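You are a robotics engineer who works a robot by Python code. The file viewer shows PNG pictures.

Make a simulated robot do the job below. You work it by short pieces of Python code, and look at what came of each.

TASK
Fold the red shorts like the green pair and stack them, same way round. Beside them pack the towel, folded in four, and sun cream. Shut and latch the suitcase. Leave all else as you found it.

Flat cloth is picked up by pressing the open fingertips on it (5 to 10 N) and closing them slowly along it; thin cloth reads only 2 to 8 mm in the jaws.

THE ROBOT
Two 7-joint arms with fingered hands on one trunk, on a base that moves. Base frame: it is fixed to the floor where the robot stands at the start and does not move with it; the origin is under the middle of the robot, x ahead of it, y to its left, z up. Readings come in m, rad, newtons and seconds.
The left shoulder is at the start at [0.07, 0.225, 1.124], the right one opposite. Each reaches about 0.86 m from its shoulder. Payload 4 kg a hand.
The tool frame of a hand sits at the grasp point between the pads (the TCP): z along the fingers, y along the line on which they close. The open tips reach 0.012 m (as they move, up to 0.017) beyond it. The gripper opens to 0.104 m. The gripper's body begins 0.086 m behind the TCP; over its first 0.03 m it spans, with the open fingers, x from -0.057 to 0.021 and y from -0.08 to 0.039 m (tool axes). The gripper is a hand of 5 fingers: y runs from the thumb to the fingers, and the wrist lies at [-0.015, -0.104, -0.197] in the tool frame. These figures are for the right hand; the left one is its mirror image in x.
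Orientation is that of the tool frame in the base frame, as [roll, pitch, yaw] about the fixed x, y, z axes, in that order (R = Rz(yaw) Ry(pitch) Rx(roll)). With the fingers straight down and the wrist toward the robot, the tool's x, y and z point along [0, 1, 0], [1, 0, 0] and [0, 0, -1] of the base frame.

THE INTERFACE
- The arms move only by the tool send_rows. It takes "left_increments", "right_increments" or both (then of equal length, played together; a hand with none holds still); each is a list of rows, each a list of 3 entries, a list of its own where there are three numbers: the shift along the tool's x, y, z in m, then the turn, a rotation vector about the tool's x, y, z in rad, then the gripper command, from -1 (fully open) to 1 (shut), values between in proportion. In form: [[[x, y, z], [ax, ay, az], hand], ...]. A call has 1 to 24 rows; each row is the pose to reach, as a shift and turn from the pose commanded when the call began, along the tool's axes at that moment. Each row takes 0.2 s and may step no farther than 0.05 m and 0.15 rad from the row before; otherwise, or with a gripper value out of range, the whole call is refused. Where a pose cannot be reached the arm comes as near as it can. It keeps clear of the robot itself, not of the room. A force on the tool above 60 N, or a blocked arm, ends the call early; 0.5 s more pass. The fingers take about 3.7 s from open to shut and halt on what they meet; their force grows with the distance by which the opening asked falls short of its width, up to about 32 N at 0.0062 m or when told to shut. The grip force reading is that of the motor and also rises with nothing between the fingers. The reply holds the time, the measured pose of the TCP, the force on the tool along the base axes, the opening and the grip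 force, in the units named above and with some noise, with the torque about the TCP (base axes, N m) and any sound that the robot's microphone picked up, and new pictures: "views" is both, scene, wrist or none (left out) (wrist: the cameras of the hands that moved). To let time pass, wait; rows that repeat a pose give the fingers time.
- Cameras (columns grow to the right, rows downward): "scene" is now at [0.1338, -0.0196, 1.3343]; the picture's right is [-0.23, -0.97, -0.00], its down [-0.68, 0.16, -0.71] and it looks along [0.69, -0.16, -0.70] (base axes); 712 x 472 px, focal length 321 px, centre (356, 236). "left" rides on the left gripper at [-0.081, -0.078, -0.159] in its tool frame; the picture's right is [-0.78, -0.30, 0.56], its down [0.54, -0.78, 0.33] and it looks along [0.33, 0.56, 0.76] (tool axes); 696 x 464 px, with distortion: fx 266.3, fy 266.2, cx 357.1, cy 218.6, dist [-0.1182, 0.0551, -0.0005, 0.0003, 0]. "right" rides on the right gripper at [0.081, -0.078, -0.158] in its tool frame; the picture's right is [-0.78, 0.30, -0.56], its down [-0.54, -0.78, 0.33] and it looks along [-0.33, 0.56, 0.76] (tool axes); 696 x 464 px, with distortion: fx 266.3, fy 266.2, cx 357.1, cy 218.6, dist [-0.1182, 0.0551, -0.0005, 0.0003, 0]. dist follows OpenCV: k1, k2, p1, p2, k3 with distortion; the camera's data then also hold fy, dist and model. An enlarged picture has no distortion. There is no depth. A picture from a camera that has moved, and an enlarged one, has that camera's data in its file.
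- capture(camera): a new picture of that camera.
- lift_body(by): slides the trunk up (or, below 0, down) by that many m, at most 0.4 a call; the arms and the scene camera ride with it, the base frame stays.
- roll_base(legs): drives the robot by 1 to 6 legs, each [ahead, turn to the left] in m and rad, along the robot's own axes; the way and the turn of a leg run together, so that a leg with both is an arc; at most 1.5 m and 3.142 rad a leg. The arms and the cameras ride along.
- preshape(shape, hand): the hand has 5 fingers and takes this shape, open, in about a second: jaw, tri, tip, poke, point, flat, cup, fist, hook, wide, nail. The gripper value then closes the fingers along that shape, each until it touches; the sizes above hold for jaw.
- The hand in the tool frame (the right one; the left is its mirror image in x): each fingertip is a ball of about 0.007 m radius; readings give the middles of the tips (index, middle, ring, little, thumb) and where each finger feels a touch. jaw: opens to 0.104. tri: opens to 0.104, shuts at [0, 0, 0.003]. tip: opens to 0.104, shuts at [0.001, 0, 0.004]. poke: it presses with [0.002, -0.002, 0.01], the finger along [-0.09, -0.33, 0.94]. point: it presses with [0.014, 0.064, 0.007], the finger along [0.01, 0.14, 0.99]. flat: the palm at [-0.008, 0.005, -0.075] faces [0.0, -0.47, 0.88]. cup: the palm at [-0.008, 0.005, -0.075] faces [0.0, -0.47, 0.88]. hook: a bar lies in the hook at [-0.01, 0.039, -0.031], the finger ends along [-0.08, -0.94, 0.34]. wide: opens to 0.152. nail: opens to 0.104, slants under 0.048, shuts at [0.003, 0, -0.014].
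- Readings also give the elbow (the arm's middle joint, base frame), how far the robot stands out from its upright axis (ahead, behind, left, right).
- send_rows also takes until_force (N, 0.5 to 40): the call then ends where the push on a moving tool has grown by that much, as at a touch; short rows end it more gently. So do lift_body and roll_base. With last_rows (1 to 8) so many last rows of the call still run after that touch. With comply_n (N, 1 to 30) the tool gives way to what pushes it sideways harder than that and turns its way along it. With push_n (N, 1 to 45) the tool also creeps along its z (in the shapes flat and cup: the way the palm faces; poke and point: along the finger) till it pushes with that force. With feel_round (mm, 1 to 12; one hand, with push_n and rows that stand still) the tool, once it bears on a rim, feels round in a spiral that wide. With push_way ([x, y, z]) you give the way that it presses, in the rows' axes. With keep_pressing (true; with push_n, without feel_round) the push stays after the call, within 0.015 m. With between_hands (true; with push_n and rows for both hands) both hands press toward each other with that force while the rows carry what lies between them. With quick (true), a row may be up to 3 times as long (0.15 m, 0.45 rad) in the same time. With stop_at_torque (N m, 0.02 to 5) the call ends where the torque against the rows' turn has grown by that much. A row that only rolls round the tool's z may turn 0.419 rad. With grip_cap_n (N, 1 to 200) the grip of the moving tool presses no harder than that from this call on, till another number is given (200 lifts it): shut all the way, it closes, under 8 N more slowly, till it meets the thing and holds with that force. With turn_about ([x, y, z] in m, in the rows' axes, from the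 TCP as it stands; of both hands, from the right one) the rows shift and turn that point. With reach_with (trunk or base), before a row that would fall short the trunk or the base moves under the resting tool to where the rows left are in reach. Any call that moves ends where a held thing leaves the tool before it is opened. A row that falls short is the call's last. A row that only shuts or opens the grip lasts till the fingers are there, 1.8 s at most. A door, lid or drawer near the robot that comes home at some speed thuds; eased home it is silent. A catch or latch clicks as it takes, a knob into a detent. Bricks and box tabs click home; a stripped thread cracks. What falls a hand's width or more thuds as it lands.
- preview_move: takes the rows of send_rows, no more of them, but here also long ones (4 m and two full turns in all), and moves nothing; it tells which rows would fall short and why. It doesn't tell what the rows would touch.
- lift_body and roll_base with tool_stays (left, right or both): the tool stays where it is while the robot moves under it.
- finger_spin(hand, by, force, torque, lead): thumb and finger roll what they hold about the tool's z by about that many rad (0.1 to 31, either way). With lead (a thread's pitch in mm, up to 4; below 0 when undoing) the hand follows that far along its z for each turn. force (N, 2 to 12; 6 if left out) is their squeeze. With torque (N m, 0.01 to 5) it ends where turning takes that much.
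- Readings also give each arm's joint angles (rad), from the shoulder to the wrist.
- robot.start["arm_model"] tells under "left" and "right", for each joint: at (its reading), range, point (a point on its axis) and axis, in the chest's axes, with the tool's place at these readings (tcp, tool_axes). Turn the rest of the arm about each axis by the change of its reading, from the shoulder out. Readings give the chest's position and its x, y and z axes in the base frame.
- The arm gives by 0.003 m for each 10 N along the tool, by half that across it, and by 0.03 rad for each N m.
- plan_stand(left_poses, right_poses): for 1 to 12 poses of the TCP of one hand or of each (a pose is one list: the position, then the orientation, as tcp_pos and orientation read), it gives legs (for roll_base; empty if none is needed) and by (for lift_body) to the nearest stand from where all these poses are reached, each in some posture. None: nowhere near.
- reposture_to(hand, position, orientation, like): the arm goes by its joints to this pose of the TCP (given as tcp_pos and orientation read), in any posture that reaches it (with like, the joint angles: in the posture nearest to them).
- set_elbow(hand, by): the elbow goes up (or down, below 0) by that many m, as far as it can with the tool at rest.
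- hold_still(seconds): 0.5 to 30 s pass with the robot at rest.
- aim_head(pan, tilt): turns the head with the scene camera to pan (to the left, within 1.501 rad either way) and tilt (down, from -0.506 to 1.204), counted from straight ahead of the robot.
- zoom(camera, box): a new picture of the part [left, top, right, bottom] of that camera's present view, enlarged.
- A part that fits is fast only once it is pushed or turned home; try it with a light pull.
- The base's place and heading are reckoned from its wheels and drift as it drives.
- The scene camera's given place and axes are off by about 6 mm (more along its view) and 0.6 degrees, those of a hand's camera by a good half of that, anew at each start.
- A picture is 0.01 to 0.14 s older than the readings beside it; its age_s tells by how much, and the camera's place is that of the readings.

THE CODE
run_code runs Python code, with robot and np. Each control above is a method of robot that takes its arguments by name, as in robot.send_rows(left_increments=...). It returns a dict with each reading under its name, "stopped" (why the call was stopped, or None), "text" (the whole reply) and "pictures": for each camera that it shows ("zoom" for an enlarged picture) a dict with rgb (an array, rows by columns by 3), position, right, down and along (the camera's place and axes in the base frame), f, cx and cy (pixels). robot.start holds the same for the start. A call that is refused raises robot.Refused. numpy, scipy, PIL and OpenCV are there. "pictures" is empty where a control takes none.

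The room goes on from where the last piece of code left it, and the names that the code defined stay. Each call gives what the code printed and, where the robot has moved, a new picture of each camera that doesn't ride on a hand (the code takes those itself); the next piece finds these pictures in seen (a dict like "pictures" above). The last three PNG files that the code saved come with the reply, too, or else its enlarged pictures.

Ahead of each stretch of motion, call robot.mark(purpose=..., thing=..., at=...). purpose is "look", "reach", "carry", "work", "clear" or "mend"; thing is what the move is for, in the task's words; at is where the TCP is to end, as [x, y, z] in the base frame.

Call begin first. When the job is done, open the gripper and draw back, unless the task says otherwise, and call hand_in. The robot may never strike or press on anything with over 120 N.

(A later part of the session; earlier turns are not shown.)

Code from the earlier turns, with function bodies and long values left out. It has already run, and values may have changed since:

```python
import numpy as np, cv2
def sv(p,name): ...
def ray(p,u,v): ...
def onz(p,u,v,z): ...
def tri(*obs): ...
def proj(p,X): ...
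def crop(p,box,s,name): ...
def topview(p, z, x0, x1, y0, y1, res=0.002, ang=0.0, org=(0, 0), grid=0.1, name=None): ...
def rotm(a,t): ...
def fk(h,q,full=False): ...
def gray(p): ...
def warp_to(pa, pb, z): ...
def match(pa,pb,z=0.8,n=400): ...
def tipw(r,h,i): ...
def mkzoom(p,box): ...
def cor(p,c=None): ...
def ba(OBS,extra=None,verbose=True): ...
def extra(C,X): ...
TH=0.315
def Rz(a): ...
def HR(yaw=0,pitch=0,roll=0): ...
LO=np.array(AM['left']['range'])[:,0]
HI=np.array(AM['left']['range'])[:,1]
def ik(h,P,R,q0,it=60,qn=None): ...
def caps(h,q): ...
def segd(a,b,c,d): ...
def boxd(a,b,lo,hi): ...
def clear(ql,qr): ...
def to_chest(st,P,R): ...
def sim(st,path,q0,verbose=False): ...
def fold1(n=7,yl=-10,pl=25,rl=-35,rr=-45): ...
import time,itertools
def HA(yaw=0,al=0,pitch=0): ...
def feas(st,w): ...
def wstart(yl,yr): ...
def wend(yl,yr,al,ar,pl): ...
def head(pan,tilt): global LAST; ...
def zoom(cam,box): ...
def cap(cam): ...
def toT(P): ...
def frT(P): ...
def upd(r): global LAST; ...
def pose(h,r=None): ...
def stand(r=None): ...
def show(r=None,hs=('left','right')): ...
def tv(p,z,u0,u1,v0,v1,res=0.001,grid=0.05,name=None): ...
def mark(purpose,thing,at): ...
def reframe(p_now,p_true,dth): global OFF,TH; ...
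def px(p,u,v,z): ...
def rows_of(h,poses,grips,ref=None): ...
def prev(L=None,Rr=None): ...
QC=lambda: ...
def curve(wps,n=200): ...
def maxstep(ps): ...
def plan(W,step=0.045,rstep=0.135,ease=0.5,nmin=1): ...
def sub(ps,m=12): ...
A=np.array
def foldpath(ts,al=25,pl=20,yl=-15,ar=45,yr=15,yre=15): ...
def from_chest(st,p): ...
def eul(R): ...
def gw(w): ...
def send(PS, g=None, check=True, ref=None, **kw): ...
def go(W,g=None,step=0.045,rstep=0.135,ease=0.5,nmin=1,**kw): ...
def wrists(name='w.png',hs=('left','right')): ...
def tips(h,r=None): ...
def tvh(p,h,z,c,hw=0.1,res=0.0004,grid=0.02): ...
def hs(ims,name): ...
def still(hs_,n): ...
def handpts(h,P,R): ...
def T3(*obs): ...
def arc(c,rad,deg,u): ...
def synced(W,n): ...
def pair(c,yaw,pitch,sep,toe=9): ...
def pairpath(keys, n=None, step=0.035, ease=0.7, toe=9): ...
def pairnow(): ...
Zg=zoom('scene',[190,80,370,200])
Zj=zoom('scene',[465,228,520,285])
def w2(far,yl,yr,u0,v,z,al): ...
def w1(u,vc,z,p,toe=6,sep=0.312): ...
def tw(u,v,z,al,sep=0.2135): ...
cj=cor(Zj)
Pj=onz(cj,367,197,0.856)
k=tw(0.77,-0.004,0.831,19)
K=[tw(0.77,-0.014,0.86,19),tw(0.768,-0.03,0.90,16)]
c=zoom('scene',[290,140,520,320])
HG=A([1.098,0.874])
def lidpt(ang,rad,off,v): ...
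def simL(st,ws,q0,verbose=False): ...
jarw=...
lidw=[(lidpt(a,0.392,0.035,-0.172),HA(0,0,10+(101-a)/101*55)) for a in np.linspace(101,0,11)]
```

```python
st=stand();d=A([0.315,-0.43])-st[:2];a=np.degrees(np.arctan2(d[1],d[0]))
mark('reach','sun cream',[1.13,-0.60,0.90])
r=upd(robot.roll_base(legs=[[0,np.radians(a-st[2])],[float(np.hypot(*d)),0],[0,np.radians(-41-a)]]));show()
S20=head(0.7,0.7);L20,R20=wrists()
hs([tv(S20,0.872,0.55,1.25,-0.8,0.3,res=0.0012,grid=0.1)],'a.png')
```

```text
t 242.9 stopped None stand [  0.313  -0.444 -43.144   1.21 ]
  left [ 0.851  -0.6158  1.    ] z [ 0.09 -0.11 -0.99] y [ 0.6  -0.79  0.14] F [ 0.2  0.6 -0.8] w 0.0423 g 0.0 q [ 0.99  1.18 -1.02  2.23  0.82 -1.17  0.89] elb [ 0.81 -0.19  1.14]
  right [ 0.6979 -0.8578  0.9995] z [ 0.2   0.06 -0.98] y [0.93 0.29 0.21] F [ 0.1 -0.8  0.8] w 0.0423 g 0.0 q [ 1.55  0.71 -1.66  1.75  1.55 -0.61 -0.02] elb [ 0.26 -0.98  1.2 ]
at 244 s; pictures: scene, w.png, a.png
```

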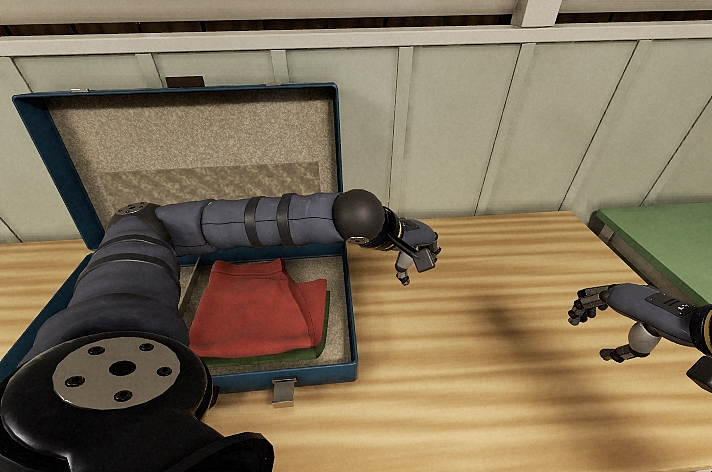

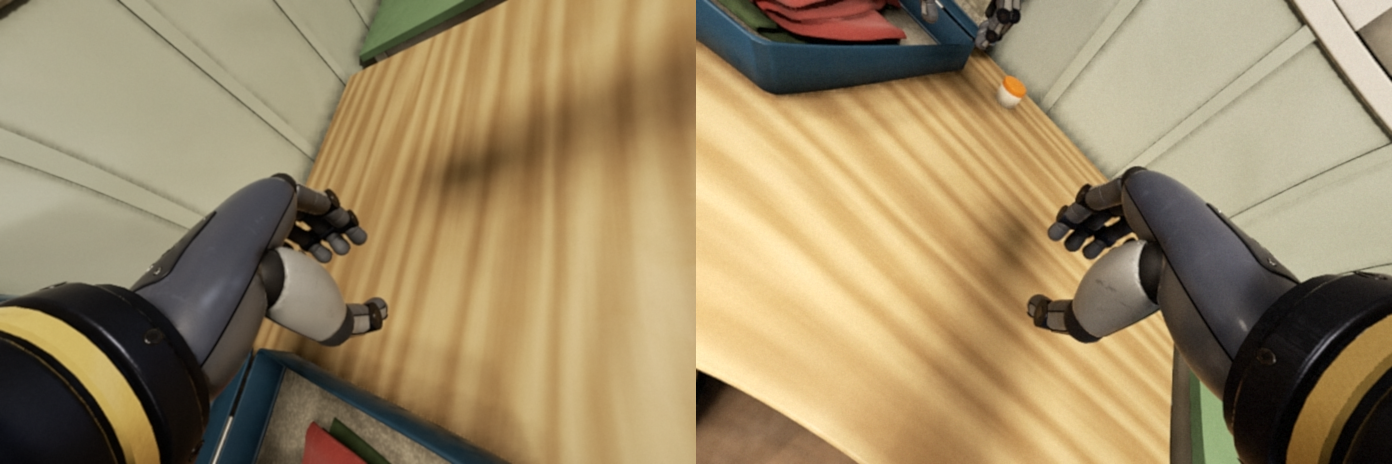

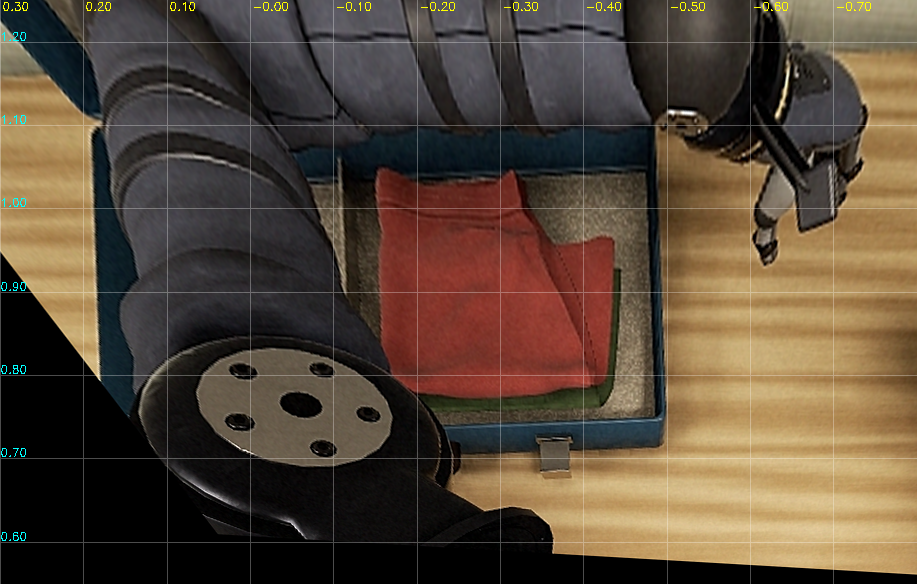

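```python
obs=A([px(S20,357,363,0.872),px(S20,12,97,1.244),px(S20,337,84,1.244),px(L20,256,350,0.872),px(R20,976-696,39,0.872)]);print(obs)
print(T3((S20,357,363),(R20,757-696,42)))
Zk=zoom('right',[285,55,345,120]);sv(Zk,'a.png')
Zl=zoom('scene',[140,55,360,140]);sv(Zl,'b.png')
print('table edge',px(R20,0,369,0.801),px(R20,230,463,0.801),px(S20,440,216,0.801),px(S20,570,210,0.801),px(S20,3,243,0.801))
```

```text
[[ 0.7474 -0.497   0.872 ]
 [ 1.1647  0.186   1.244 ]
 [ 1.2004 -0.4817  1.244 ]
 [ 1.1231 -0.4781  0.872 ]
 [ 1.135  -0.4686  0.872 ]]
(array([ 0.746 , -0.4969,  0.8714]), array([0.0015, 0.0015]))
table edge [ 0.5592 -0.7315  0.801 ] [ 0.5867 -0.9213  0.801 ] [ 1.2922 -0.8063  0.801 ] [ 1.2961 -1.2554  0.801 ] [1.2453 0.5673 0.801 ]
at 244 s; pictures: a.png, b.png
```

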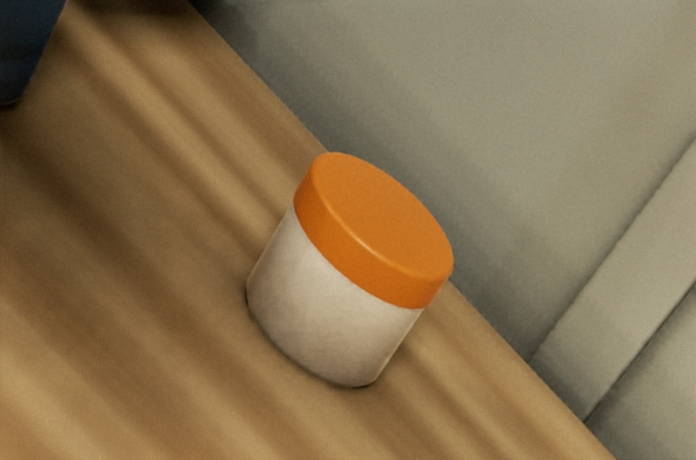

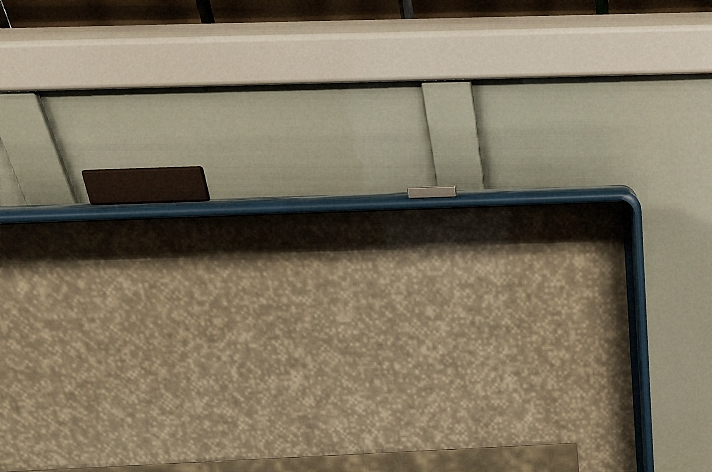

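```python
reframe((0.7465,-0.497),(0.719,-0.505),0.036)
print(stand());J=px(Zk,383,214,0.856);print('jar',J,px(S20,12,97,1.244),px(S20,337,84,1.244),px(L20,256,350,0.872))
mark('reach','sun cream',[J[0],J[1],0.848])
r=go({'left':[(A([J[0]-0.07,J[1]+0.005,0.955]),HA(-42,0,2)),(A([J[0]-0.008,J[1]+0.002,0.905]),HA(-38,0,0))]},g={'left':gw(0.09)},step=0.03);show()
L21=cap('left');R21=cap('right');a=zoom('left',[280,170,480,380]);b=zoom('right',[270,30,360,130]);hs([a['rgb'],b['rgb']],'a.png')
sv(dict(rgb=tvh(a,'left',0.856,J,hw=0.08,res=0.0003)),'b.png')
```

```text
(np.float64(0.2873131909410724), np.float64(-0.4363292181127055), np.float64(-45.320961594848114), 1.21)
jar [ 1.1238 -0.6167  0.856 ] [1.1615 0.1626 1.244 ] [ 1.1732 -0.506   1.244 ] [ 1.0961 -0.4997  0.872 ]
t 247.1 stopped None stand [  0.287  -0.436 -45.206   1.21 ]
  left [ 1.116  -0.6153  0.9046] z [ 0.  0. -1.] y [ 0.79 -0.62  0.  ] F [ 0.2  0.7 -0.1] w 0.0902 g 0.1 q [ 1.13  0.8  -1.02  0.89  1.1  -0.91  0.17] elb [ 0.81 -0.33  1.12]
  right [ 0.6577 -0.8638  0.9995] z [ 0.2   0.06 -0.98] y [0.94 0.26 0.21] F [-0.1  0.5  0.3] w 0.0423 g 0.1 q [ 1.55  0.71 -1.66  1.75  1.55 -0.61 -0.02] elb [ 0.22 -0.97  1.2 ]
  | left joints allow a turn about the tool's z of: [0.524, -1.222]
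at 247 s; pictures: scene, a.png, b.png
```

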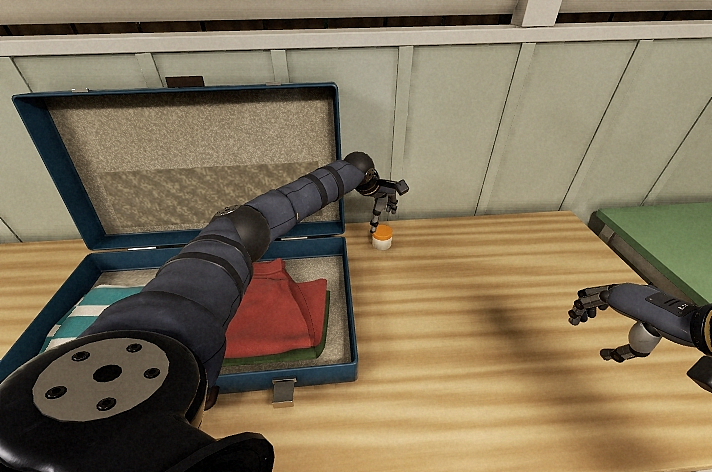

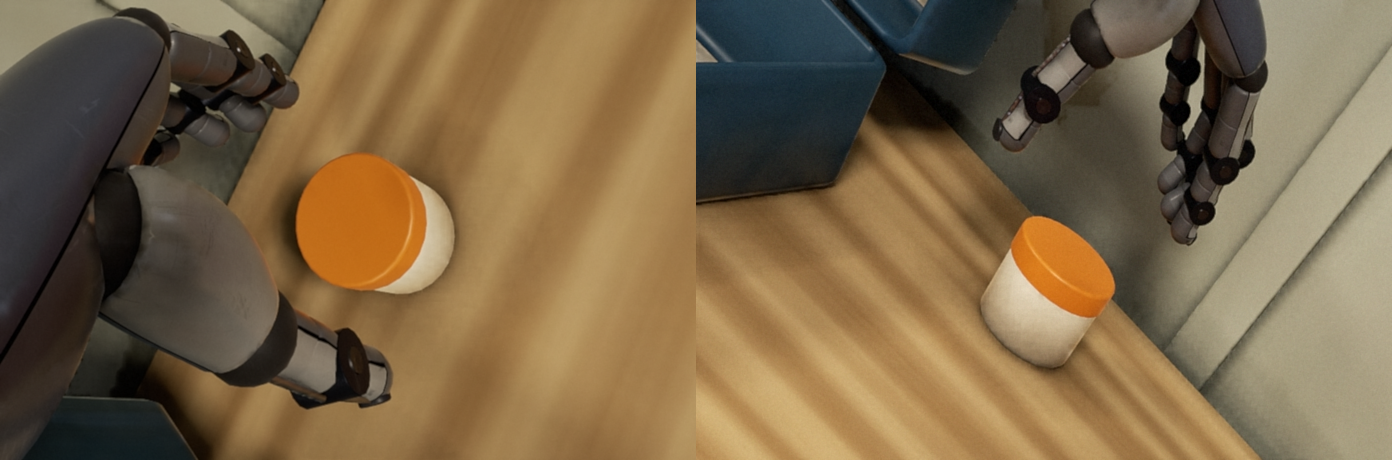

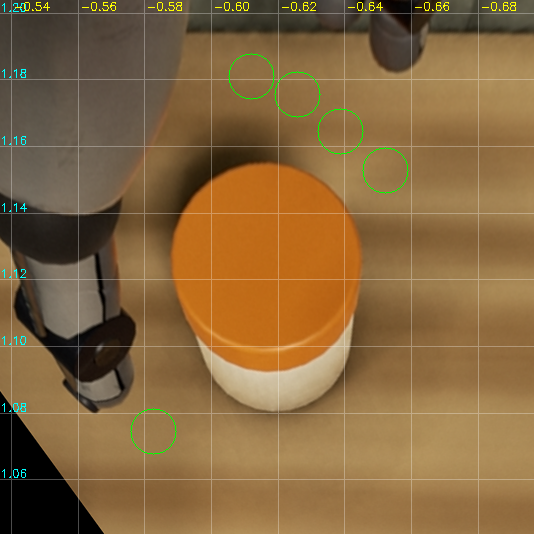

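```python
J,e=T3((a,353,220),(b,374,254));print(J,e)
Rj=HA(-38);Pg=A([J[0],J[1],0])-Rj[:,0]*0.002;Pg[2]=J[2]-0.007
r=go({'left':[(Pg+A([-0.001,0,0.025]),Rj),(Pg,Rj)]},g={'left':gw(0.08)},step=0.015)
r=send(still(('left',),2),g={'left':[gw(0.045),1]},check=False,grip_cap_n=12);show(hs=('left',));print(r['left_fingertips'])
if 0.045<r['left_gripper_width']<0.062:
    mark('carry','sun cream',[1.02,-0.068,0.87])
    r=go({'left':[(Pg+A([-0.01,0,0.06]),Rj),(A([1.03,-0.56,0.965]),HA(-34)),(A([0.99,-0.32,0.975]),HA(-22)),(A([1.01,-0.09,0.935]),HA(-8))]},step=0.035);show(hs=('left',))
    L21=cap('left');S21=cap('scene');sv(L21,'a.png')
```

```text
[ 1.1244 -0.616   0.857 ] [0.0003 0.0003]
t 250.2 stopped None stand [  0.287  -0.436 -45.206   1.21 ]
  left [ 1.1229 -0.6165  0.8502] z [ 0. -0. -1.] y [ 0.79 -0.62  0.  ] F [ 1.5  0.5 -0.5] w 0.0483 g 12.1 q [ 1.08  0.7  -1.    0.7   1.12 -0.79  0.06] elb [ 0.8  -0.36  1.1 ]
  | left_touch: [[-0.0046, 0.0265, 0.0048], [0.0093, 0.0276, 0.0037], -, -, [0.0005, -0.0292, 0.0033]]
  | left joints allow a turn about the tool's z of: [0.175, -1.047]
[[-0.0063, 0.0309, 0.0039], [0.0113, 0.0306, 0.0036], [0.0271, 0.0249, 0.0003], [0.0422, 0.0267, -0.0117], [-0.0005, -0.0335, 0.0032]]
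t 257.0 stopped None stand [  0.287  -0.436 -45.206   1.209]
  left [ 1.0096 -0.0901  0.9354] z [-0.    0.01 -1.  ] y [ 0.99 -0.14 -0.  ] F [ 1.1  0.2 -0.6] w 0.0476 g 12.1 q [ 0.99  2.03 -1.6   1.49  1.86 -0.42  0.04] elb [ 0.63 -0.04  1.28]
  | left_touch: [[-0.0048, 0.0267, 0.0038], [0.0104, 0.0261, 0.0054], -, -, [0.0009, -0.0288, 0.0044]]
  | left joints allow a turn about the tool's z of: [1.396, 0.0]
at 257 s; pictures: scene, a.png
```

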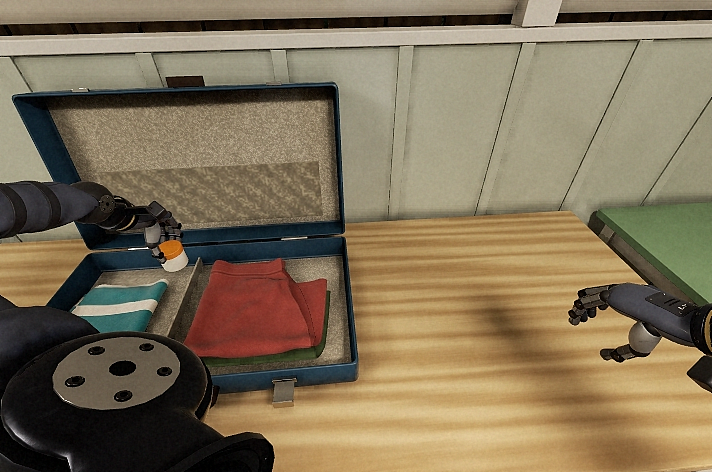

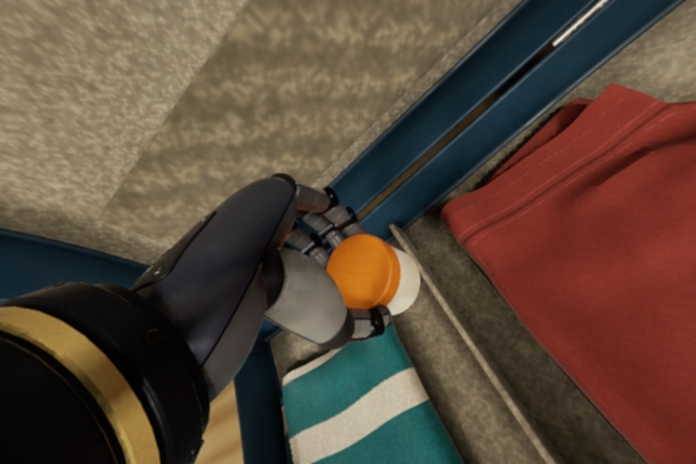

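```python
a=zoom('left',[320,200,560,440]);b=zoom('scene',[120,225,240,345]);hs([a['rgb'],b['rgb']],'a.png')
print(T3((L21,393,225),(S21,199,258)))
hs([tv(a,0.833,0.88,1.12,-0.16,0.04,res=0.0004,grid=0.02),tv(b,0.815,0.88,1.12,-0.16,0.04,res=0.0004,grid=0.02),tv(a,0.815,0.88,1.12,-0.16,0.04,res=0.0004,grid=0.02)],'b.png')
P,R=pose('left');print('jar centre',px(L21,356,271,P[2]+0.007),P)
```

```text
(array([ 1.0793, -0.1084,  0.8405]), array([0.0001, 0.0001]))
jar centre [ 1.0064 -0.0892  0.9424] [ 1.0096 -0.0901  0.9354]
at 257 s; pictures: a.png, b.png
```

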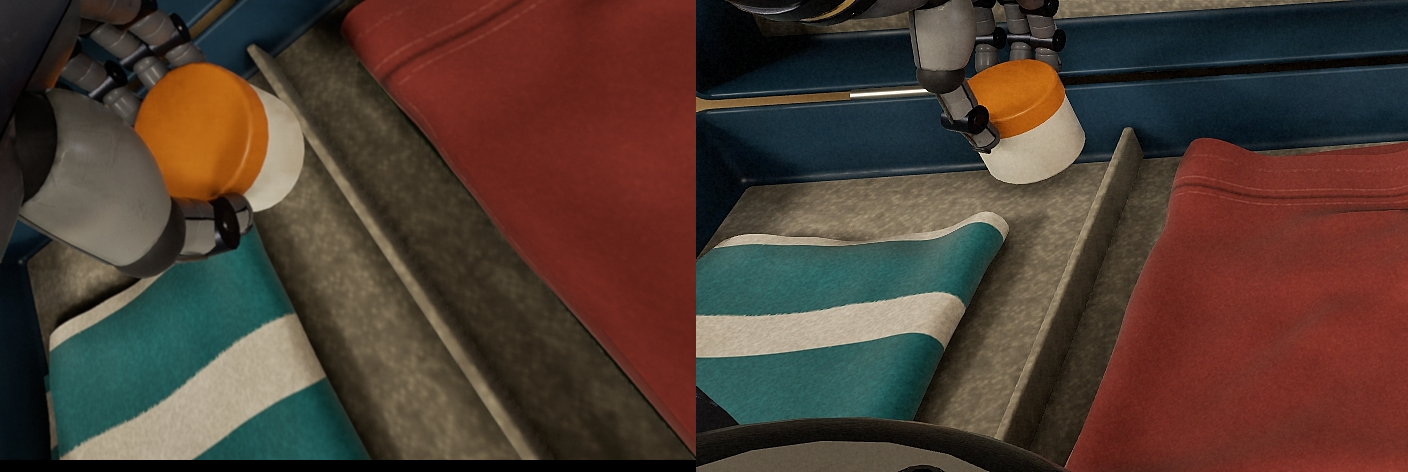

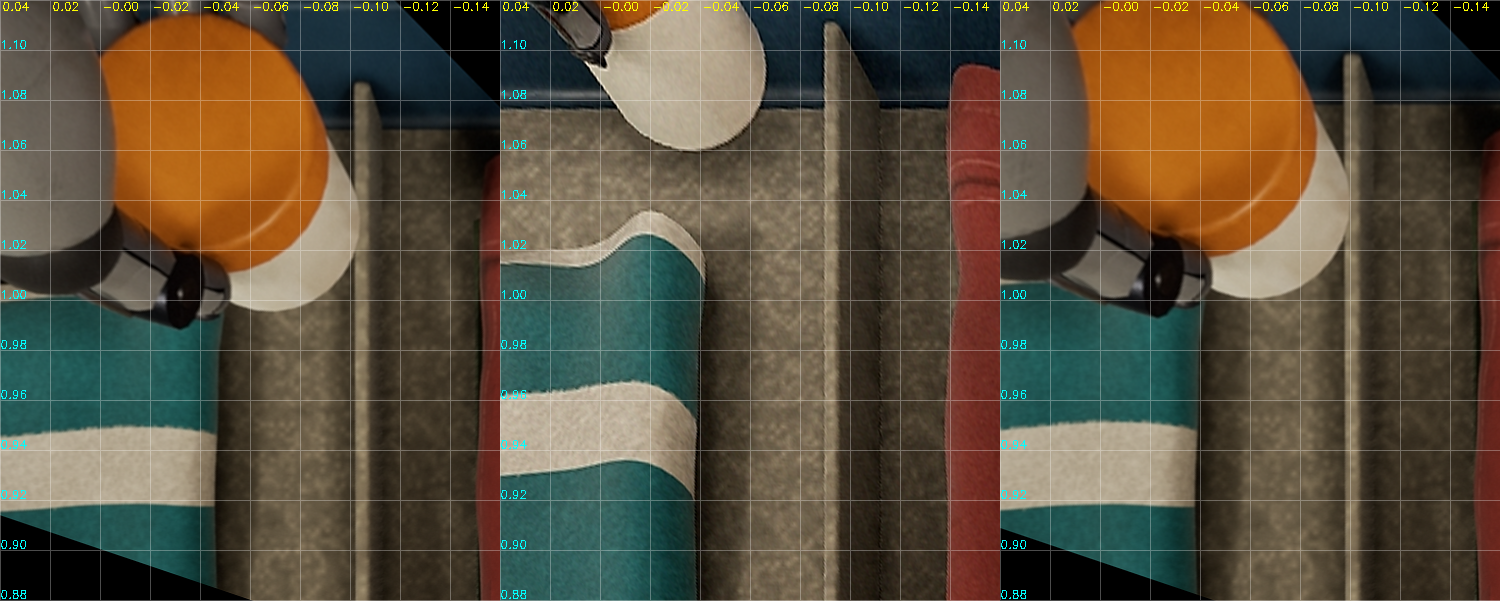

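```python
Rj=HA(-8)
mark('carry','sun cream',[1.018,-0.0745,0.856])
r=go({'left':[(A([1.017,-0.076,0.905]),Rj),(A([1.018,-0.0745,0.868]),Rj)]},step=0.015);show(hs=('left',))
r=send({'left':[(A([1.018,-0.0745,z]),Rj) for z in np.arange(0.865,0.848,-0.003)]},until_force=5);show(hs=('left',))
a=zoom('left',[280,170,480,380]);b=zoom('scene',[120,225,240,345]);hs([a['rgb'],b['rgb']],'a.png')
```

```text
t 258.6 stopped None stand [  0.287  -0.436 -45.206   1.209]
  left [ 1.0178 -0.0745  0.8672] z [-0. -0. -1.] y [ 0.99 -0.14 -0.  ] F [-0.2  0.7 -0.8] w 0.0476 g 12.0 q [ 1.17  1.91 -1.88  1.33  2.05 -0.31 -0.18] elb [ 0.66 -0.04  1.24]
  | left_touch: [[-0.0048, 0.0273, 0.0037], [0.0108, 0.0257, 0.0052], -, -, [0.0013, -0.0288, 0.0043]]
  | left joints allow a turn about the tool's z of: [0.0, 0.0]
STOPPED stopped in row 6 (left hand): the force on the tool changed by as much as was asked; the commanded pose now lies on the row's line, as far along as the tool got
t 260.5 stopped stopped in row 6 (left hand): the force on the tool changed by as much as was asked; the commanded pose now lies on the row's line, as far along as the tool got stand [  0.287  -0.436 -45.206   1.209]
  left [ 1.0178 -0.0744  0.8554] z [ 0. -0. -1.] y [ 0.99 -0.14  0.  ] F [0.5 0.  1.2] w 0.0483 g 11.8 q [ 1.21  1.89 -1.94  1.31  2.08 -0.28 -0.2 ] elb [ 0.66 -0.05  1.23]
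  | left_touch: [[-0.0047, 0.0261, 0.0036], [0.0103, 0.0261, 0.0045], -, -, [0.0011, -0.0294, 0.0029]]
  | left joints allow a turn about the tool's z of: [0.0, 0.0]
  | stopped in row 6 (left hand): the force on the tool changed by as much as was asked; the commanded pose now lies on the row's line, as far along as the tool got
at 261 s; pictures: scene, a.png
```

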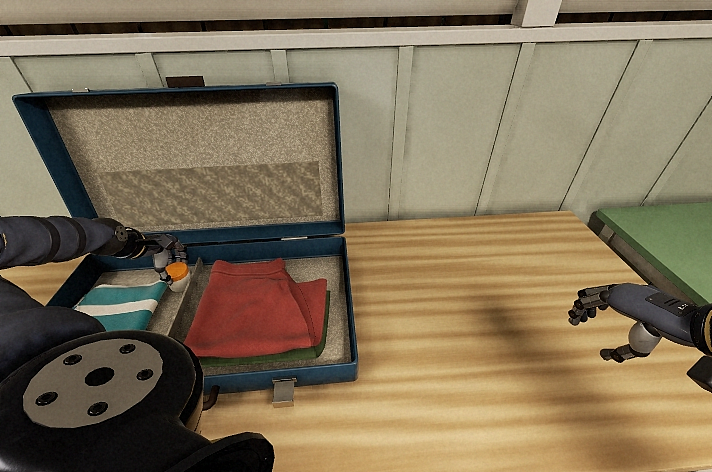

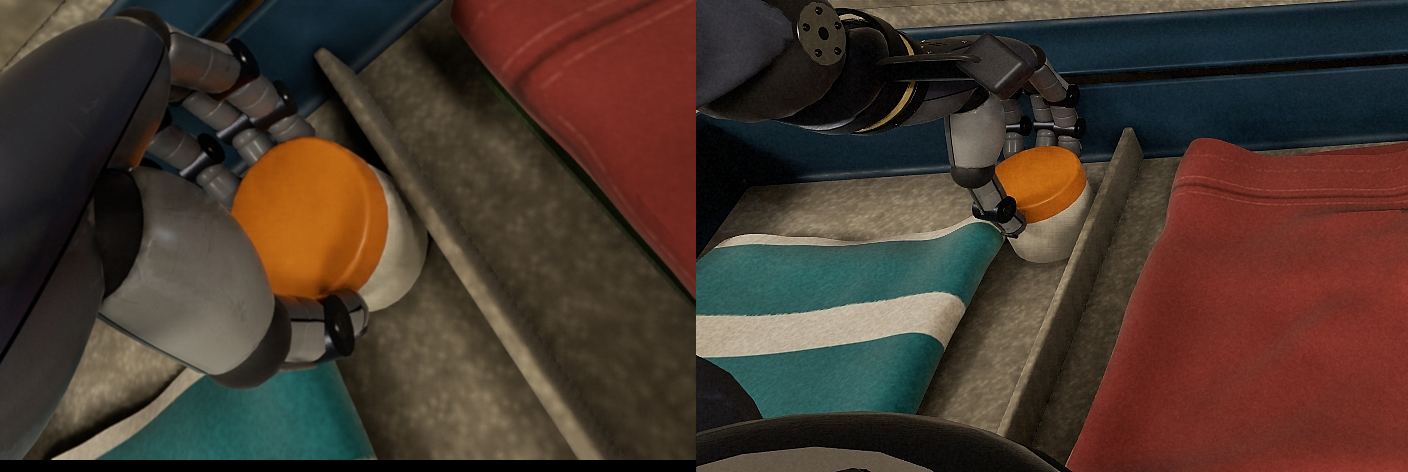

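```python
mark('clear','sun cream',[0.98,-0.10,1.0])
r=send(still(('left',),1),g={'left':gw(0.068)},check=False);show(hs=('left',))
r=go({'left':[(A([1.016,-0.076,0.90]),HA(-8)),(A([0.985,-0.11,0.99]),HA(-15,0,5)),(A([0.99,-0.17,1.13]),HA(-15,0,18))]},step=0.035,g={'left':gw(0.068)});show(hs=('left',))
Zm=zoom('scene',[20,225,380,410]);sv(Zm,'a.png');L22=cap('left');sv(L22,'b.png')
```

```text
t 262.6 stopped None stand [  0.287  -0.436 -45.206   1.209]
  left [ 1.0184 -0.0743  0.8539] z [-0. -0. -1.] y [ 0.99 -0.14 -0.  ] F [0.4 0.2 0.2] w 0.0685 g 0.0 q [ 1.21  1.88 -1.94  1.31  2.08 -0.28 -0.21] elb [ 0.66 -0.05  1.23]
  | left joints allow a turn about the tool's z of: [0.0, 0.0]
t 265.3 stopped None stand [  0.287  -0.436 -45.206   1.209]
  left [ 0.9893 -0.1713  1.1296] z [ 0.3  -0.08 -0.95] y [ 0.92 -0.24  0.31] F [ 0.3  0.7 -0.8] w 0.0685 g 0.0 q [ 0.93  2.37 -1.2   1.88  1.81 -0.39  0.2 ] elb [ 0.55 -0.03  1.35]
  | left joints allow a turn about the tool's z of: [2.094, 0.0]
at 265 s; pictures: scene, a.png, b.png
```

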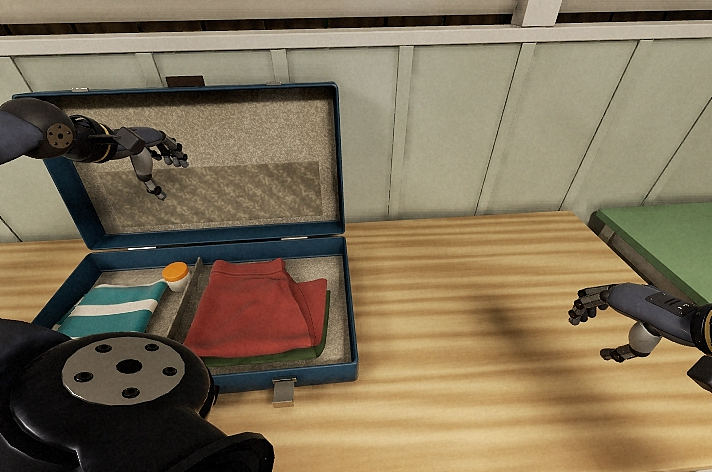

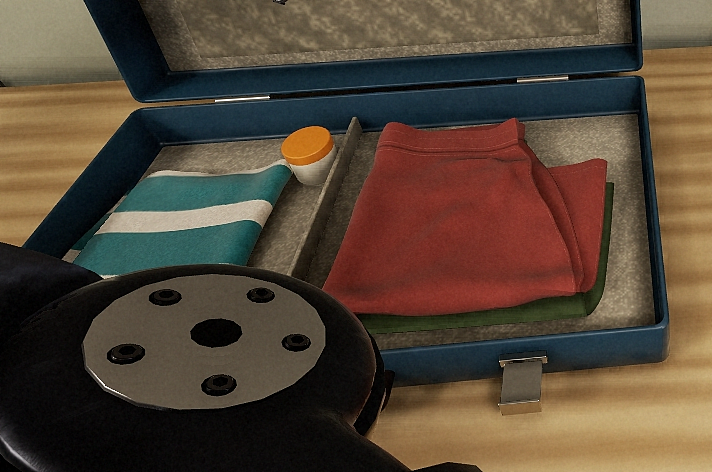

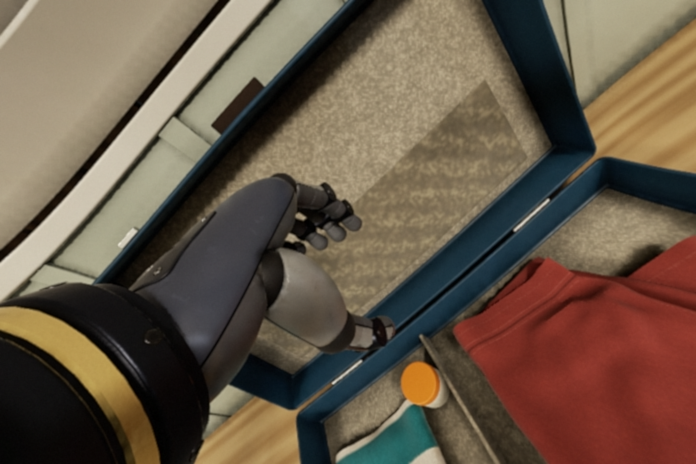

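```python
a=zoom('left',[130,30,330,170]);b=zoom('scene',[115,25,235,105]);hs([a['rgb'],b['rgb']],'a.png')
S22=cap('scene')
print('hinge',T3((L22,514,232),(S22,282,238.5)),T3((L22,550,198),(S22,307,237.5)),T3((L22,333,383),(S22,128,248.5)),T3((L22,361,360),(S22,156,247)))
c=zoom('scene',[255,360,315,415]);sv(c,'b.png')
```

```text
hinge (array([ 1.0965, -0.3328,  0.8724]), array([0.0026, 0.0026])) (array([ 1.0914, -0.4034,  0.8781]), array([0.0011, 0.0011])) (array([1.0905, 0.0629, 0.8799]), array([0.0007, 0.0007])) (array([ 1.0948, -0.0034,  0.8753]), array([0.0004, 0.0004]))
at 265 s; pictures: a.png, b.png
```

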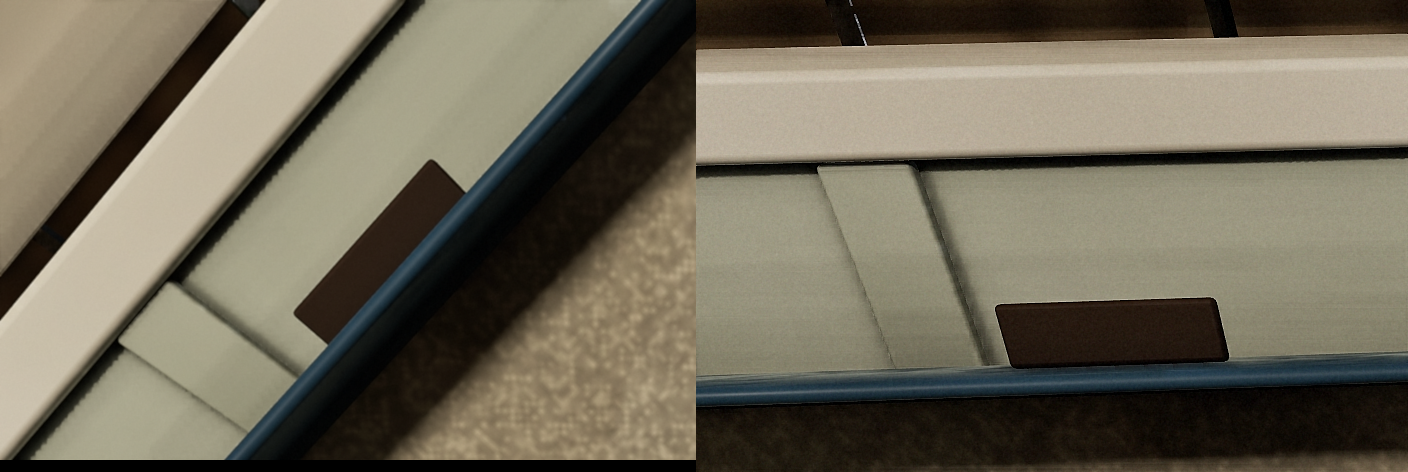

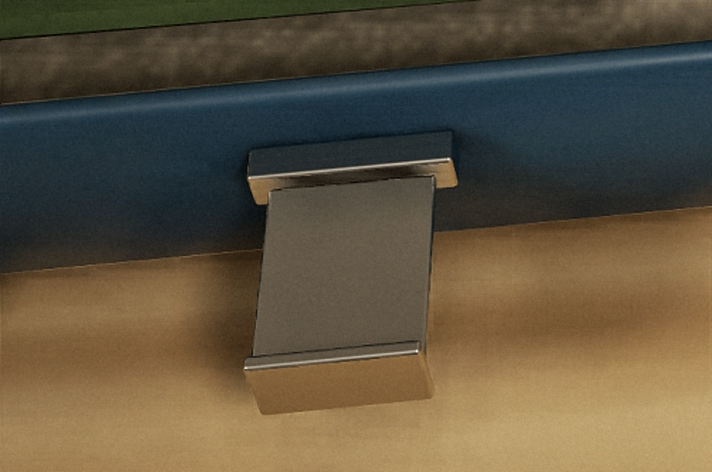

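```python
tl=T3((a,292,315),(b,995-696,305));tr=T3((a,431,158),(b,1213-696,298));print('tab',tl,tr)
print('batten',T3((a,119,342),(b,818-696,167)),T3((a,171,281),(b,913-696,165)))
def onu(p,x,y,u):
    o,d=ray(cor(p),x,y);o=toT(o);d=d@Rz(TH);return o+d*(u-o[0])/d[0]
ut=(tl[0][0]+tr[0][0])/2
print('tab base',onu(b,1015-696,367,ut-0.005),onu(b,1226-696,361,ut-0.005))
for u in (1.25,1.28,1.31,1.34): print(u,'ledge bottom',onu(b,300,157,u),onu(a,200,240,u),'top',onu(b,300,68,u),onu(a,130,160,u))
print('lid depth',onu(Zg,58,80,1.157) )
print('latch',px(c,246,368,0.858),px(c,424,351,0.858),px(c,248,178,0.86),px(c,452,158,0.86),onu(c,262,414,0.668),onu(c,250,203,0.708))
```

```text
tab (array([ 1.2197, -0.1261,  1.2594]), array([0.0012, 0.0012])) (array([ 1.2174, -0.2073,  1.2598]), array([0.0008, 0.0008]))
batten (array([ 1.2661, -0.0588,  1.2988]), array([0.0016, 0.0016])) (array([ 1.266 , -0.0937,  1.2988]), array([0.0016, 0.0016]))
tab base [ 1.2136 -0.129   1.2384] [ 1.2136 -0.2071  1.2379]
1.25 ledge bottom [ 1.25   -0.1331  1.3025] [ 1.25   -0.1178  1.2994] top [ 1.25   -0.1437  1.3308] [ 1.25   -0.1248  1.3301]
1.28 ledge bottom [ 1.28   -0.1207  1.2978] [ 1.28   -0.1103  1.3025] top [ 1.28   -0.1317  1.3271] [ 1.28   -0.1178  1.3355]
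1.31 ledge bottom [ 1.31   -0.1084  1.2931] [ 1.31   -0.1027  1.3056] top [ 1.31   -0.1197  1.3234] [ 1.31   -0.1109  1.3409]
1.34 ledge bottom [ 1.34   -0.096   1.2883] [ 1.34   -0.0952  1.3087] top [ 1.34   -0.1077  1.3197] [ 1.34   -0.1039  1.3463]
lid depth [1.157  0.1348 1.2403]
latch [ 0.6679 -0.3518  0.858 ] [ 0.6678 -0.3875  0.858 ] [ 0.7065 -0.3483  0.86  ] [ 0.7067 -0.3914  0.86  ] [ 0.668  -0.3512  0.8362] [ 0.708  -0.3462  0.8462]
at 265 s; pictures: none, as the robot has not moved
```

```python
HG=A([1.094,0.876]);VT=-0.169
def hook(ang,pitch,w,r=0.390,n=0.0625,yaw=0):
    R=HA(yaw,0,pitch);f=lidpt(ang,r,n,VT);return f-R@A([0,w/2+0.007,0.004]),R
def fork(ang,pitch,r=0.391,n=0.052,yaw=0):
    R=HA(yaw,0,pitch);return lidpt(ang,r,n,VT)-R@A([0,0,0.003]),R
def pit(a): return float(np.interp(a,[0,85],[76,8]))
w_hi=[(hook(101,25,0.08)[0]+A([-0.005,0,0.04]),HA(0,0,25)),hook(101,25,0.08),hook(93,17,0.08),hook(85,8,0.08)]+[fork(a,pit(a)) for a in (85,75,65,55)]
w_lo=[fork(a,pit(a)) for a in (55,45,35,25,15,7,0)]
def simL2(st,ws,q0,verbose=False):
    q=q0.copy();out=[]
    for P,R in ws:
        q,e=ik('left',*to_chest(st,P,R),q,it=40);pts=fk('left',q,True)[2]
        c=min(boxd(a[0],a[1],A([-.1,-.16,-.55]),A([.13,.16,.08]))-a[2] for a in caps('left',q)[1:])
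        out.append([e,np.linalg.norm(pts[5]-pts[1]),min((q-LO).min(),(HI-q).min()),c])
        if verbose: print(np.round(out[-1],3),np.round(q,2),from_chest(st,pts[3]))
    o=A(out);return np.r_[o[:,:2].max(0),o[:,2:].min(0)],q
for st in itertools.product([0.30,0.33],[-0.40,-0.46],[-25,-15,-5,5],[1.28,1.36]):
    m,q=simL2(st,w_hi,A([1.5,0.7,-1.2,1.2,0.8,-1.2,0.8]));m2,_=simL2(st,w_lo,q)
    print(st,np.round(m,3),np.round(m2,3))
```

```text
(0.3, -0.4, -25, 1.28) [0.    0.563 0.134 0.232] [0.165 0.412 0.02  0.04 ]
(0.3, -0.4, -25, 1.36) [0.    0.554 0.113 0.232] [0.049 0.491 0.02  0.04 ]
(0.3, -0.4, -15, 1.28) [0.    0.592 0.225 0.231] [0.118 0.412 0.02  0.032]
(0.3, -0.4, -15, 1.36) [0.    0.584 0.206 0.23 ] [0.02  0.491 0.02  0.032]
(0.3, -0.4, -5, 1.28) [0.    0.627 0.345 0.237] [0.056 0.417 0.02  0.048]
(0.3, -0.4, -5, 1.36) [0.    0.619 0.327 0.235] [0.    0.495 0.062 0.048]
(0.3, -0.4, 5, 1.28) [1.112 0.641 0.02  0.118] [0.508 0.404 0.02  0.057]
(0.3, -0.4, 5, 1.36) [0.564 0.641 0.02  0.222] [ 0.478  0.369  0.02  -0.048]
(0.3, -0.46, -25, 1.28) [0.    0.574 0.208 0.267] [0.091 0.427 0.02  0.094]
(0.3, -0.46, -25, 1.36) [0.    0.565 0.188 0.267] [0.006 0.503 0.02  0.094]
(0.3, -0.46, -15, 1.28) [0.    0.6   0.278 0.26 ] [0.071 0.423 0.02  0.074]
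(0.3, -0.46, -15, 1.36) [0.    0.592 0.26  0.26 ] [0.    0.5   0.02  0.074]
(0.3, -0.46, -5, 1.28) [0.    0.632 0.383 0.259] [0.026 0.425 0.02  0.069]
(0.3, -0.46, -5, 1.36) [0.    0.625 0.365 0.259] [0.    0.502 0.108 0.069]
(0.3, -0.46, 5, 1.28) [1.118 0.641 0.02  0.153] [1.348 0.641 0.02  0.152]
(0.3, -0.46, 5, 1.36) [0.533 0.641 0.02  0.229] [0.147 0.51  0.02  0.084]
(0.33, -0.4, -25, 1.28) [0.    0.534 0.038 0.207] [0.226 0.411 0.02  0.027]
(0.33, -0.4, -25, 1.36) [0.003 0.524 0.02  0.209] [0.104 0.49  0.02  0.027]
(0.33, -0.4, -15, 1.28) [0.    0.563 0.124 0.206] [0.18  0.409 0.02  0.008]
(0.33, -0.4, -15, 1.36) [0.    0.554 0.103 0.206] [0.058 0.488 0.02  0.008]
(0.33, -0.4, -5, 1.28) [0.    0.597 0.24  0.213] [0.112 0.411 0.02  0.018]
(0.33, -0.4, -5, 1.36) [0.    0.589 0.22  0.212] [0.018 0.49  0.02  0.018]
(0.33, -0.4, 5, 1.28) [0.    0.635 0.367 0.224] [0.041 0.418 0.02  0.036]
(0.33, -0.4, 5, 1.36) [0.    0.628 0.358 0.222] [0.    0.496 0.083 0.036]
(0.33, -0.46, -25, 1.28) [0.    0.545 0.118 0.24 ] [0.131 0.426 0.02  0.081]
(0.33, -0.46, -25, 1.36) [0.    0.535 0.097 0.24 ] [0.043 0.503 0.02  0.081]
(0.33, -0.46, -15, 1.28) [0.    0.571 0.181 0.24 ] [0.121 0.42  0.02  0.062]
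(0.33, -0.46, -15, 1.36) [0.    0.562 0.161 0.24 ] [0.019 0.497 0.02  0.062]
(0.33, -0.46, -5, 1.28) [0.    0.603 0.279 0.24 ] [0.078 0.419 0.02  0.048]
(0.33, -0.46, -5, 1.36) [0.    0.595 0.261 0.239] [0.    0.497 0.036 0.048]
(0.33, -0.46, 5, 1.28) [0.    0.639 0.238 0.234] [0.019 0.425 0.02  0.055]
(0.33, -0.46, 5, 1.36) [0.    0.632 0.388 0.243] [0.    0.502 0.119 0.055]
at 265 s; pictures: none, as the robot has not moved
```

```python
import inspect
show()
p=cap('scene'); sv(p,'s0.png')
```

```text
t 265.3 stopped None stand [  0.287  -0.436 -45.206   1.209]
  left [ 0.9893 -0.1713  1.1296] z [ 0.3  -0.08 -0.95] y [ 0.92 -0.24  0.31] F [ 0.3  0.7 -0.8] w 0.0685 g 0.0 q [ 0.93  2.37 -1.2   1.88  1.81 -0.39  0.2 ] elb [ 0.55 -0.03  1.35]
  right [ 0.6575 -0.8634  0.9993] z [ 0.2   0.06 -0.98] y [0.94 0.26 0.21] F [-0.8 -1.5  0.5] w 0.0423 g 0.0 q [ 1.55  0.71 -1.66  1.75  1.55 -0.61 -0.02] elb [ 0.22 -0.97  1.2 ]
  | left joints allow a turn about the tool's z of: [2.094, 0.0]
at 265 s; pictures: s0.png
```

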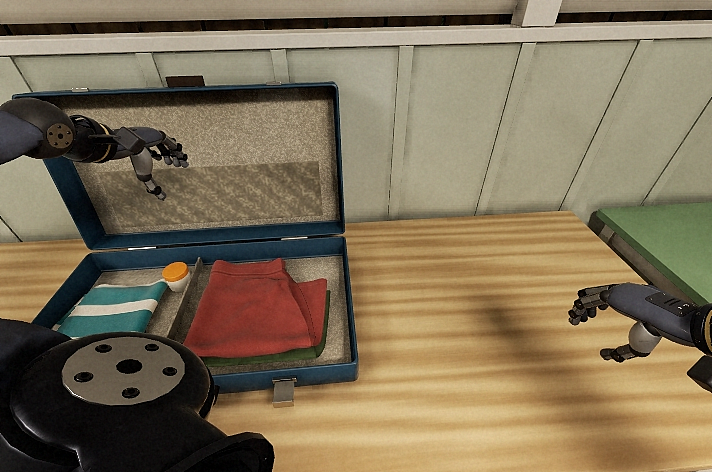

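```python
def lidpath(pe=76):
    pt=lambda a: float(np.interp(a,[0,85],[pe,8]))
    P0,R0=hook(101,25,0.08)
    ws=[(A([1.08,-0.17,1.31]),HA(-8,0,22)),(P0+[0,0,0.04],R0),(P0,R0)]
    for a in (97,93,89,85): ws.append(hook(a,np.interp(a,[85,101],[8,25]),0.08))
    for a in np.arange(85,-1,-5): ws.append(fork(a,pt(a)))
    return ws
def simturn(st0,st1,h,P,R,q):
    for s in np.linspace(0,1,8):
        st=A(st0)*(1-s)+A(st1)*s
        q,e=ik(h,*to_chest(st,P,R),q,it=30)
    return q,e
st0=A(stand())
for dz in (0.12,0.15,0.18):
  for hd in (-15,-10,-5,0):
    for fw in (0.0,0.03):
        a=np.radians((hd+st0[2])/2)
        st1=A([st0[0]+fw*np.cos(a),st0[1]+fw*np.sin(a),hd,st0[3]+dz]);sa=st0+[0,0,0,dz]
        Pl,Rl=pose('left');q,e=simturn(sa,st1,'left',Pl+[0,0,dz],Rl,QC()['left'])
        m,qe=simL2(st1,lidpath(70),q)
        print(np.round(st1,3),round(e,4),np.round(m,3))
```

```text
[  0.287  -0.436 -15.      1.329] 0.0 [0.031 0.605 0.02  0.062]
[  0.313  -0.451 -15.      1.329] 0.0 [0.057 0.582 0.02  0.059]
[  0.287  -0.436 -10.      1.329] 0.0 [0.01  0.621 0.02  0.061]
[  0.314  -0.45  -10.      1.329] 0.0 [0.041 0.597 0.02  0.051]
[ 0.287 -0.436 -5.     1.329] 0.0 [0.    0.639 0.047 0.066]
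[ 0.314 -0.449 -5.     1.329] 0.0 [0.021 0.613 0.02  0.049]
[ 0.287 -0.436  0.     1.329] 0.0 [1.382 0.641 0.02  0.156]
[ 0.315 -0.448  0.     1.329] 0.0 [0.    0.631 0.028 0.053]
[  0.287  -0.436 -15.      1.359] 0.0 [0.    0.602 0.023 0.062]
[  0.313  -0.451 -15.      1.359] 0.0 [0.022 0.579 0.02  0.059]
[  0.287  -0.436 -10.      1.359] 0.0 [0.    0.618 0.057 0.061]
[  0.314  -0.45  -10.      1.359] 0.0 [0.008 0.594 0.02  0.051]
[ 0.287 -0.436 -5.     1.359] 0.0 [0.    0.636 0.099 0.066]
[ 0.314 -0.449 -5.     1.359] 0.0 [0.    0.61  0.039 0.049]
[ 0.287 -0.436  0.     1.359] 0.0 [0.89  0.641 0.02  0.071]
[ 0.315 -0.448  0.     1.359] 0.0 [0.    0.628 0.081 0.053]
[  0.287  -0.436 -15.      1.389] 0.0 [0.    0.601 0.083 0.062]
[  0.313  -0.451 -15.      1.389] 0.0 [0.    0.577 0.034 0.059]
[  0.287  -0.436 -10.      1.389] 0.0 [0.    0.617 0.12  0.061]
[  0.314  -0.45  -10.      1.389] 0.0 [0.    0.593 0.064 0.051]
[ 0.287 -0.436 -5.     1.389] 0.0 [0.    0.635 0.16  0.066]
[ 0.314 -0.449 -5.     1.389] 0.0 [0.    0.609 0.102 0.049]
[ 0.287 -0.436  0.     1.389] 0.0 [0.896 0.641 0.02  0.071]
[ 0.315 -0.448  0.     1.389] 0.0 [0.    0.627 0.142 0.053]
at 265 s; pictures: none, as the robot has not moved
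```

```python
mark('reach','suitcase lid tab',[1.17,-0.169,1.27])
r=upd(robot.lift_body(by=0.17));show()
if not r['stopped']:
    r=upd(robot.roll_base(legs=[[0.0,float(np.radians(35.2))]],tool_stays='both'));show()
    print(r['text'][:600])
```

```text
t 268.0 stopped None stand [  0.287  -0.436 -45.206   1.38 ]
  left [ 0.99   -0.171   1.2994] z [ 0.3  -0.08 -0.95] y [ 0.92 -0.24  0.31] F [-0.5  0.2 -1.4] w 0.0685 g 0.1 q [ 0.93  2.37 -1.21  1.88  1.8  -0.39  0.19] elb [ 0.55 -0.03  1.52]
  right [ 0.6576 -0.8632  1.1694] z [ 0.2   0.06 -0.98] y [0.94 0.26 0.21] F [-1.8 -0.3 -0.1] w 0.0423 g 0.0 q [ 1.55  0.71 -1.66  1.76  1.55 -0.61 -0.02] elb [ 0.22 -0.97  1.37]
t 271.7 stopped None stand [  0.283  -0.442 -26.356   1.38 ]
  left [ 0.9908 -0.1743  1.3004] z [ 0.3  -0.08 -0.95] y [ 0.92 -0.24  0.31] F [-0.2  0.9  0.1] w 0.0685 g 0.0 q [ 0.44  1.9  -0.48  1.82  1.43 -0.59  0.53] elb [0.57 0.03 1.48]
  right [ 0.6555 -0.8657  1.1696] z [ 0.21  0.05 -0.98] y [0.94 0.25 0.21] F [-0.1 -0.4  0. ] w 0.0423 g 0.1 q [ 1.56  1.25 -1.68  2.05  1.4  -0.61  0.14] elb [ 0.22 -1.    1.38]
  | cut short: leg 1
clock: 271.7
left_tcp_pos: [0.9982, 0.1747, 1.3004]
left_orientation: [2.824, 0.002, 1.679]
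left_ft_force: [-0.5, 0.8, 0.1]
left_ft_torque: [-0.06, 0.05, 0.15]
left_gripper_width: 0.0685
left_grip_force: 0.0
left_shape: jaw
left_fingertips: [[-0.0054, 0.0409, 0.004], [0.011, 0.041, 0.0036], [0.0284, 0.041, -0.0009], [0.0418, 0.0388, -0.0111], [0.0012, -0.0418, 0.0028]]
left_joint angles: [0.445, 1.899, -0.478, 1.819, 1.426, -0.586, 0.531]
left_elbow: [0.529, 0.209, 1.475]
right_tcp_pos: [0.9349, -0.5911, 1.1696]
right_orientation: [2.927, 0.002, 2.199]
right_ft_force: [0.0, -0.4, 0.0]
right_ft
at 272 s; pictures: scene
```

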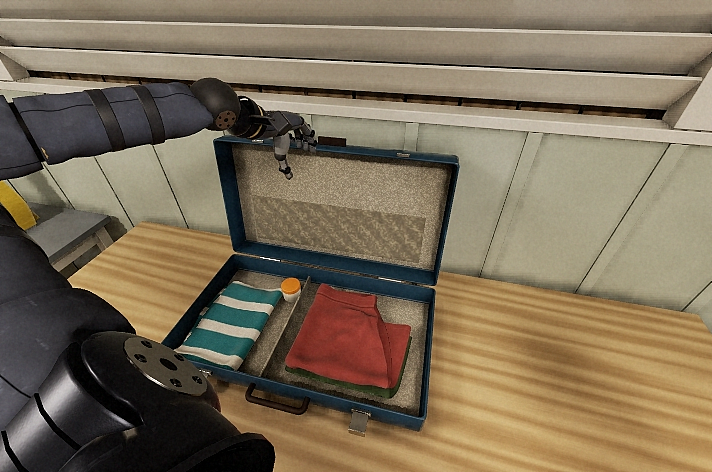

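```python
st0=A(stand());print(LO,HI)
for hd in (-26.3,-20,-15,-12,-10,-7):
    st1=A([st0[0],st0[1],hd,st0[3]])
    Pl,Rl=pose('left');q,e=simturn(st0,st1,'left',Pl,Rl,QC()['left'])
    Pr,Rr=pose('right');qr,er=simturn(st0,st1,'right',Pr,Rr,QC()['right'])
    m,qe=simL2(st1,lidpath(70),q)
    print(np.round(st1,3),round(e,4),np.round(q,2),np.round(m,3),'R',round(er,4),np.round(qr,2))
```

```text
[-1.1519 -0.4014 -2.5656  0.0349 -2.8623 -2.0071 -3.002 ] [2.9671 2.5656 2.5656 2.5133 2.8623 2.0071 3.002 ]
[  0.283  -0.442 -26.3     1.38 ] 0.0 [ 0.54  1.84 -0.52  1.8   1.41 -0.65  0.49] [0.    0.575 0.022 0.086] R 0.0 [ 1.48  1.24 -1.6   2.04  1.38 -0.63  0.15]
[  0.283  -0.442 -20.      1.38 ] 0.0 [ 0.61  1.3  -0.18  1.75  1.11 -1.13  0.33] [0.    0.591 0.054 0.074] R 0.0 [ 1.47  1.43 -1.6   2.12  1.37 -0.62  0.16]
[  0.283  -0.442 -15.      1.38 ] 0.0 [ 0.85  1.12 -0.36  1.69  1.03 -1.2   0.29] [0.    0.606 0.084 0.068] R 0.0 [ 1.47  1.58 -1.61  2.18  1.38 -0.6   0.14]
[  0.283  -0.442 -12.      1.38 ] 0.0 [-0.58  2.11  0.44  1.65  1.51 -0.44  0.59] [0.102 0.613 0.02  0.067] R 0.0 [ 1.46  1.67 -1.61  2.2   1.4  -0.59  0.12]
[  0.283  -0.442 -10.      1.38 ] 0.0 [-0.64  2.16  0.49  1.63  1.54 -0.42  0.59] [0.775 0.616 0.02  0.06 ] R 0.0 [ 1.46  1.74 -1.62  2.22  1.41 -0.58  0.1 ]
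[ 0.283 -0.442 -7.     1.38 ] 0.0 [-0.73  2.24  0.56  1.58  1.59 -0.39  0.57] [1.02  0.619 0.02  0.066] R 0.0 [ 1.46  1.83 -1.62  2.24  1.44 -0.57  0.07]
at 272 s; pictures: none, as the robot has not moved
```

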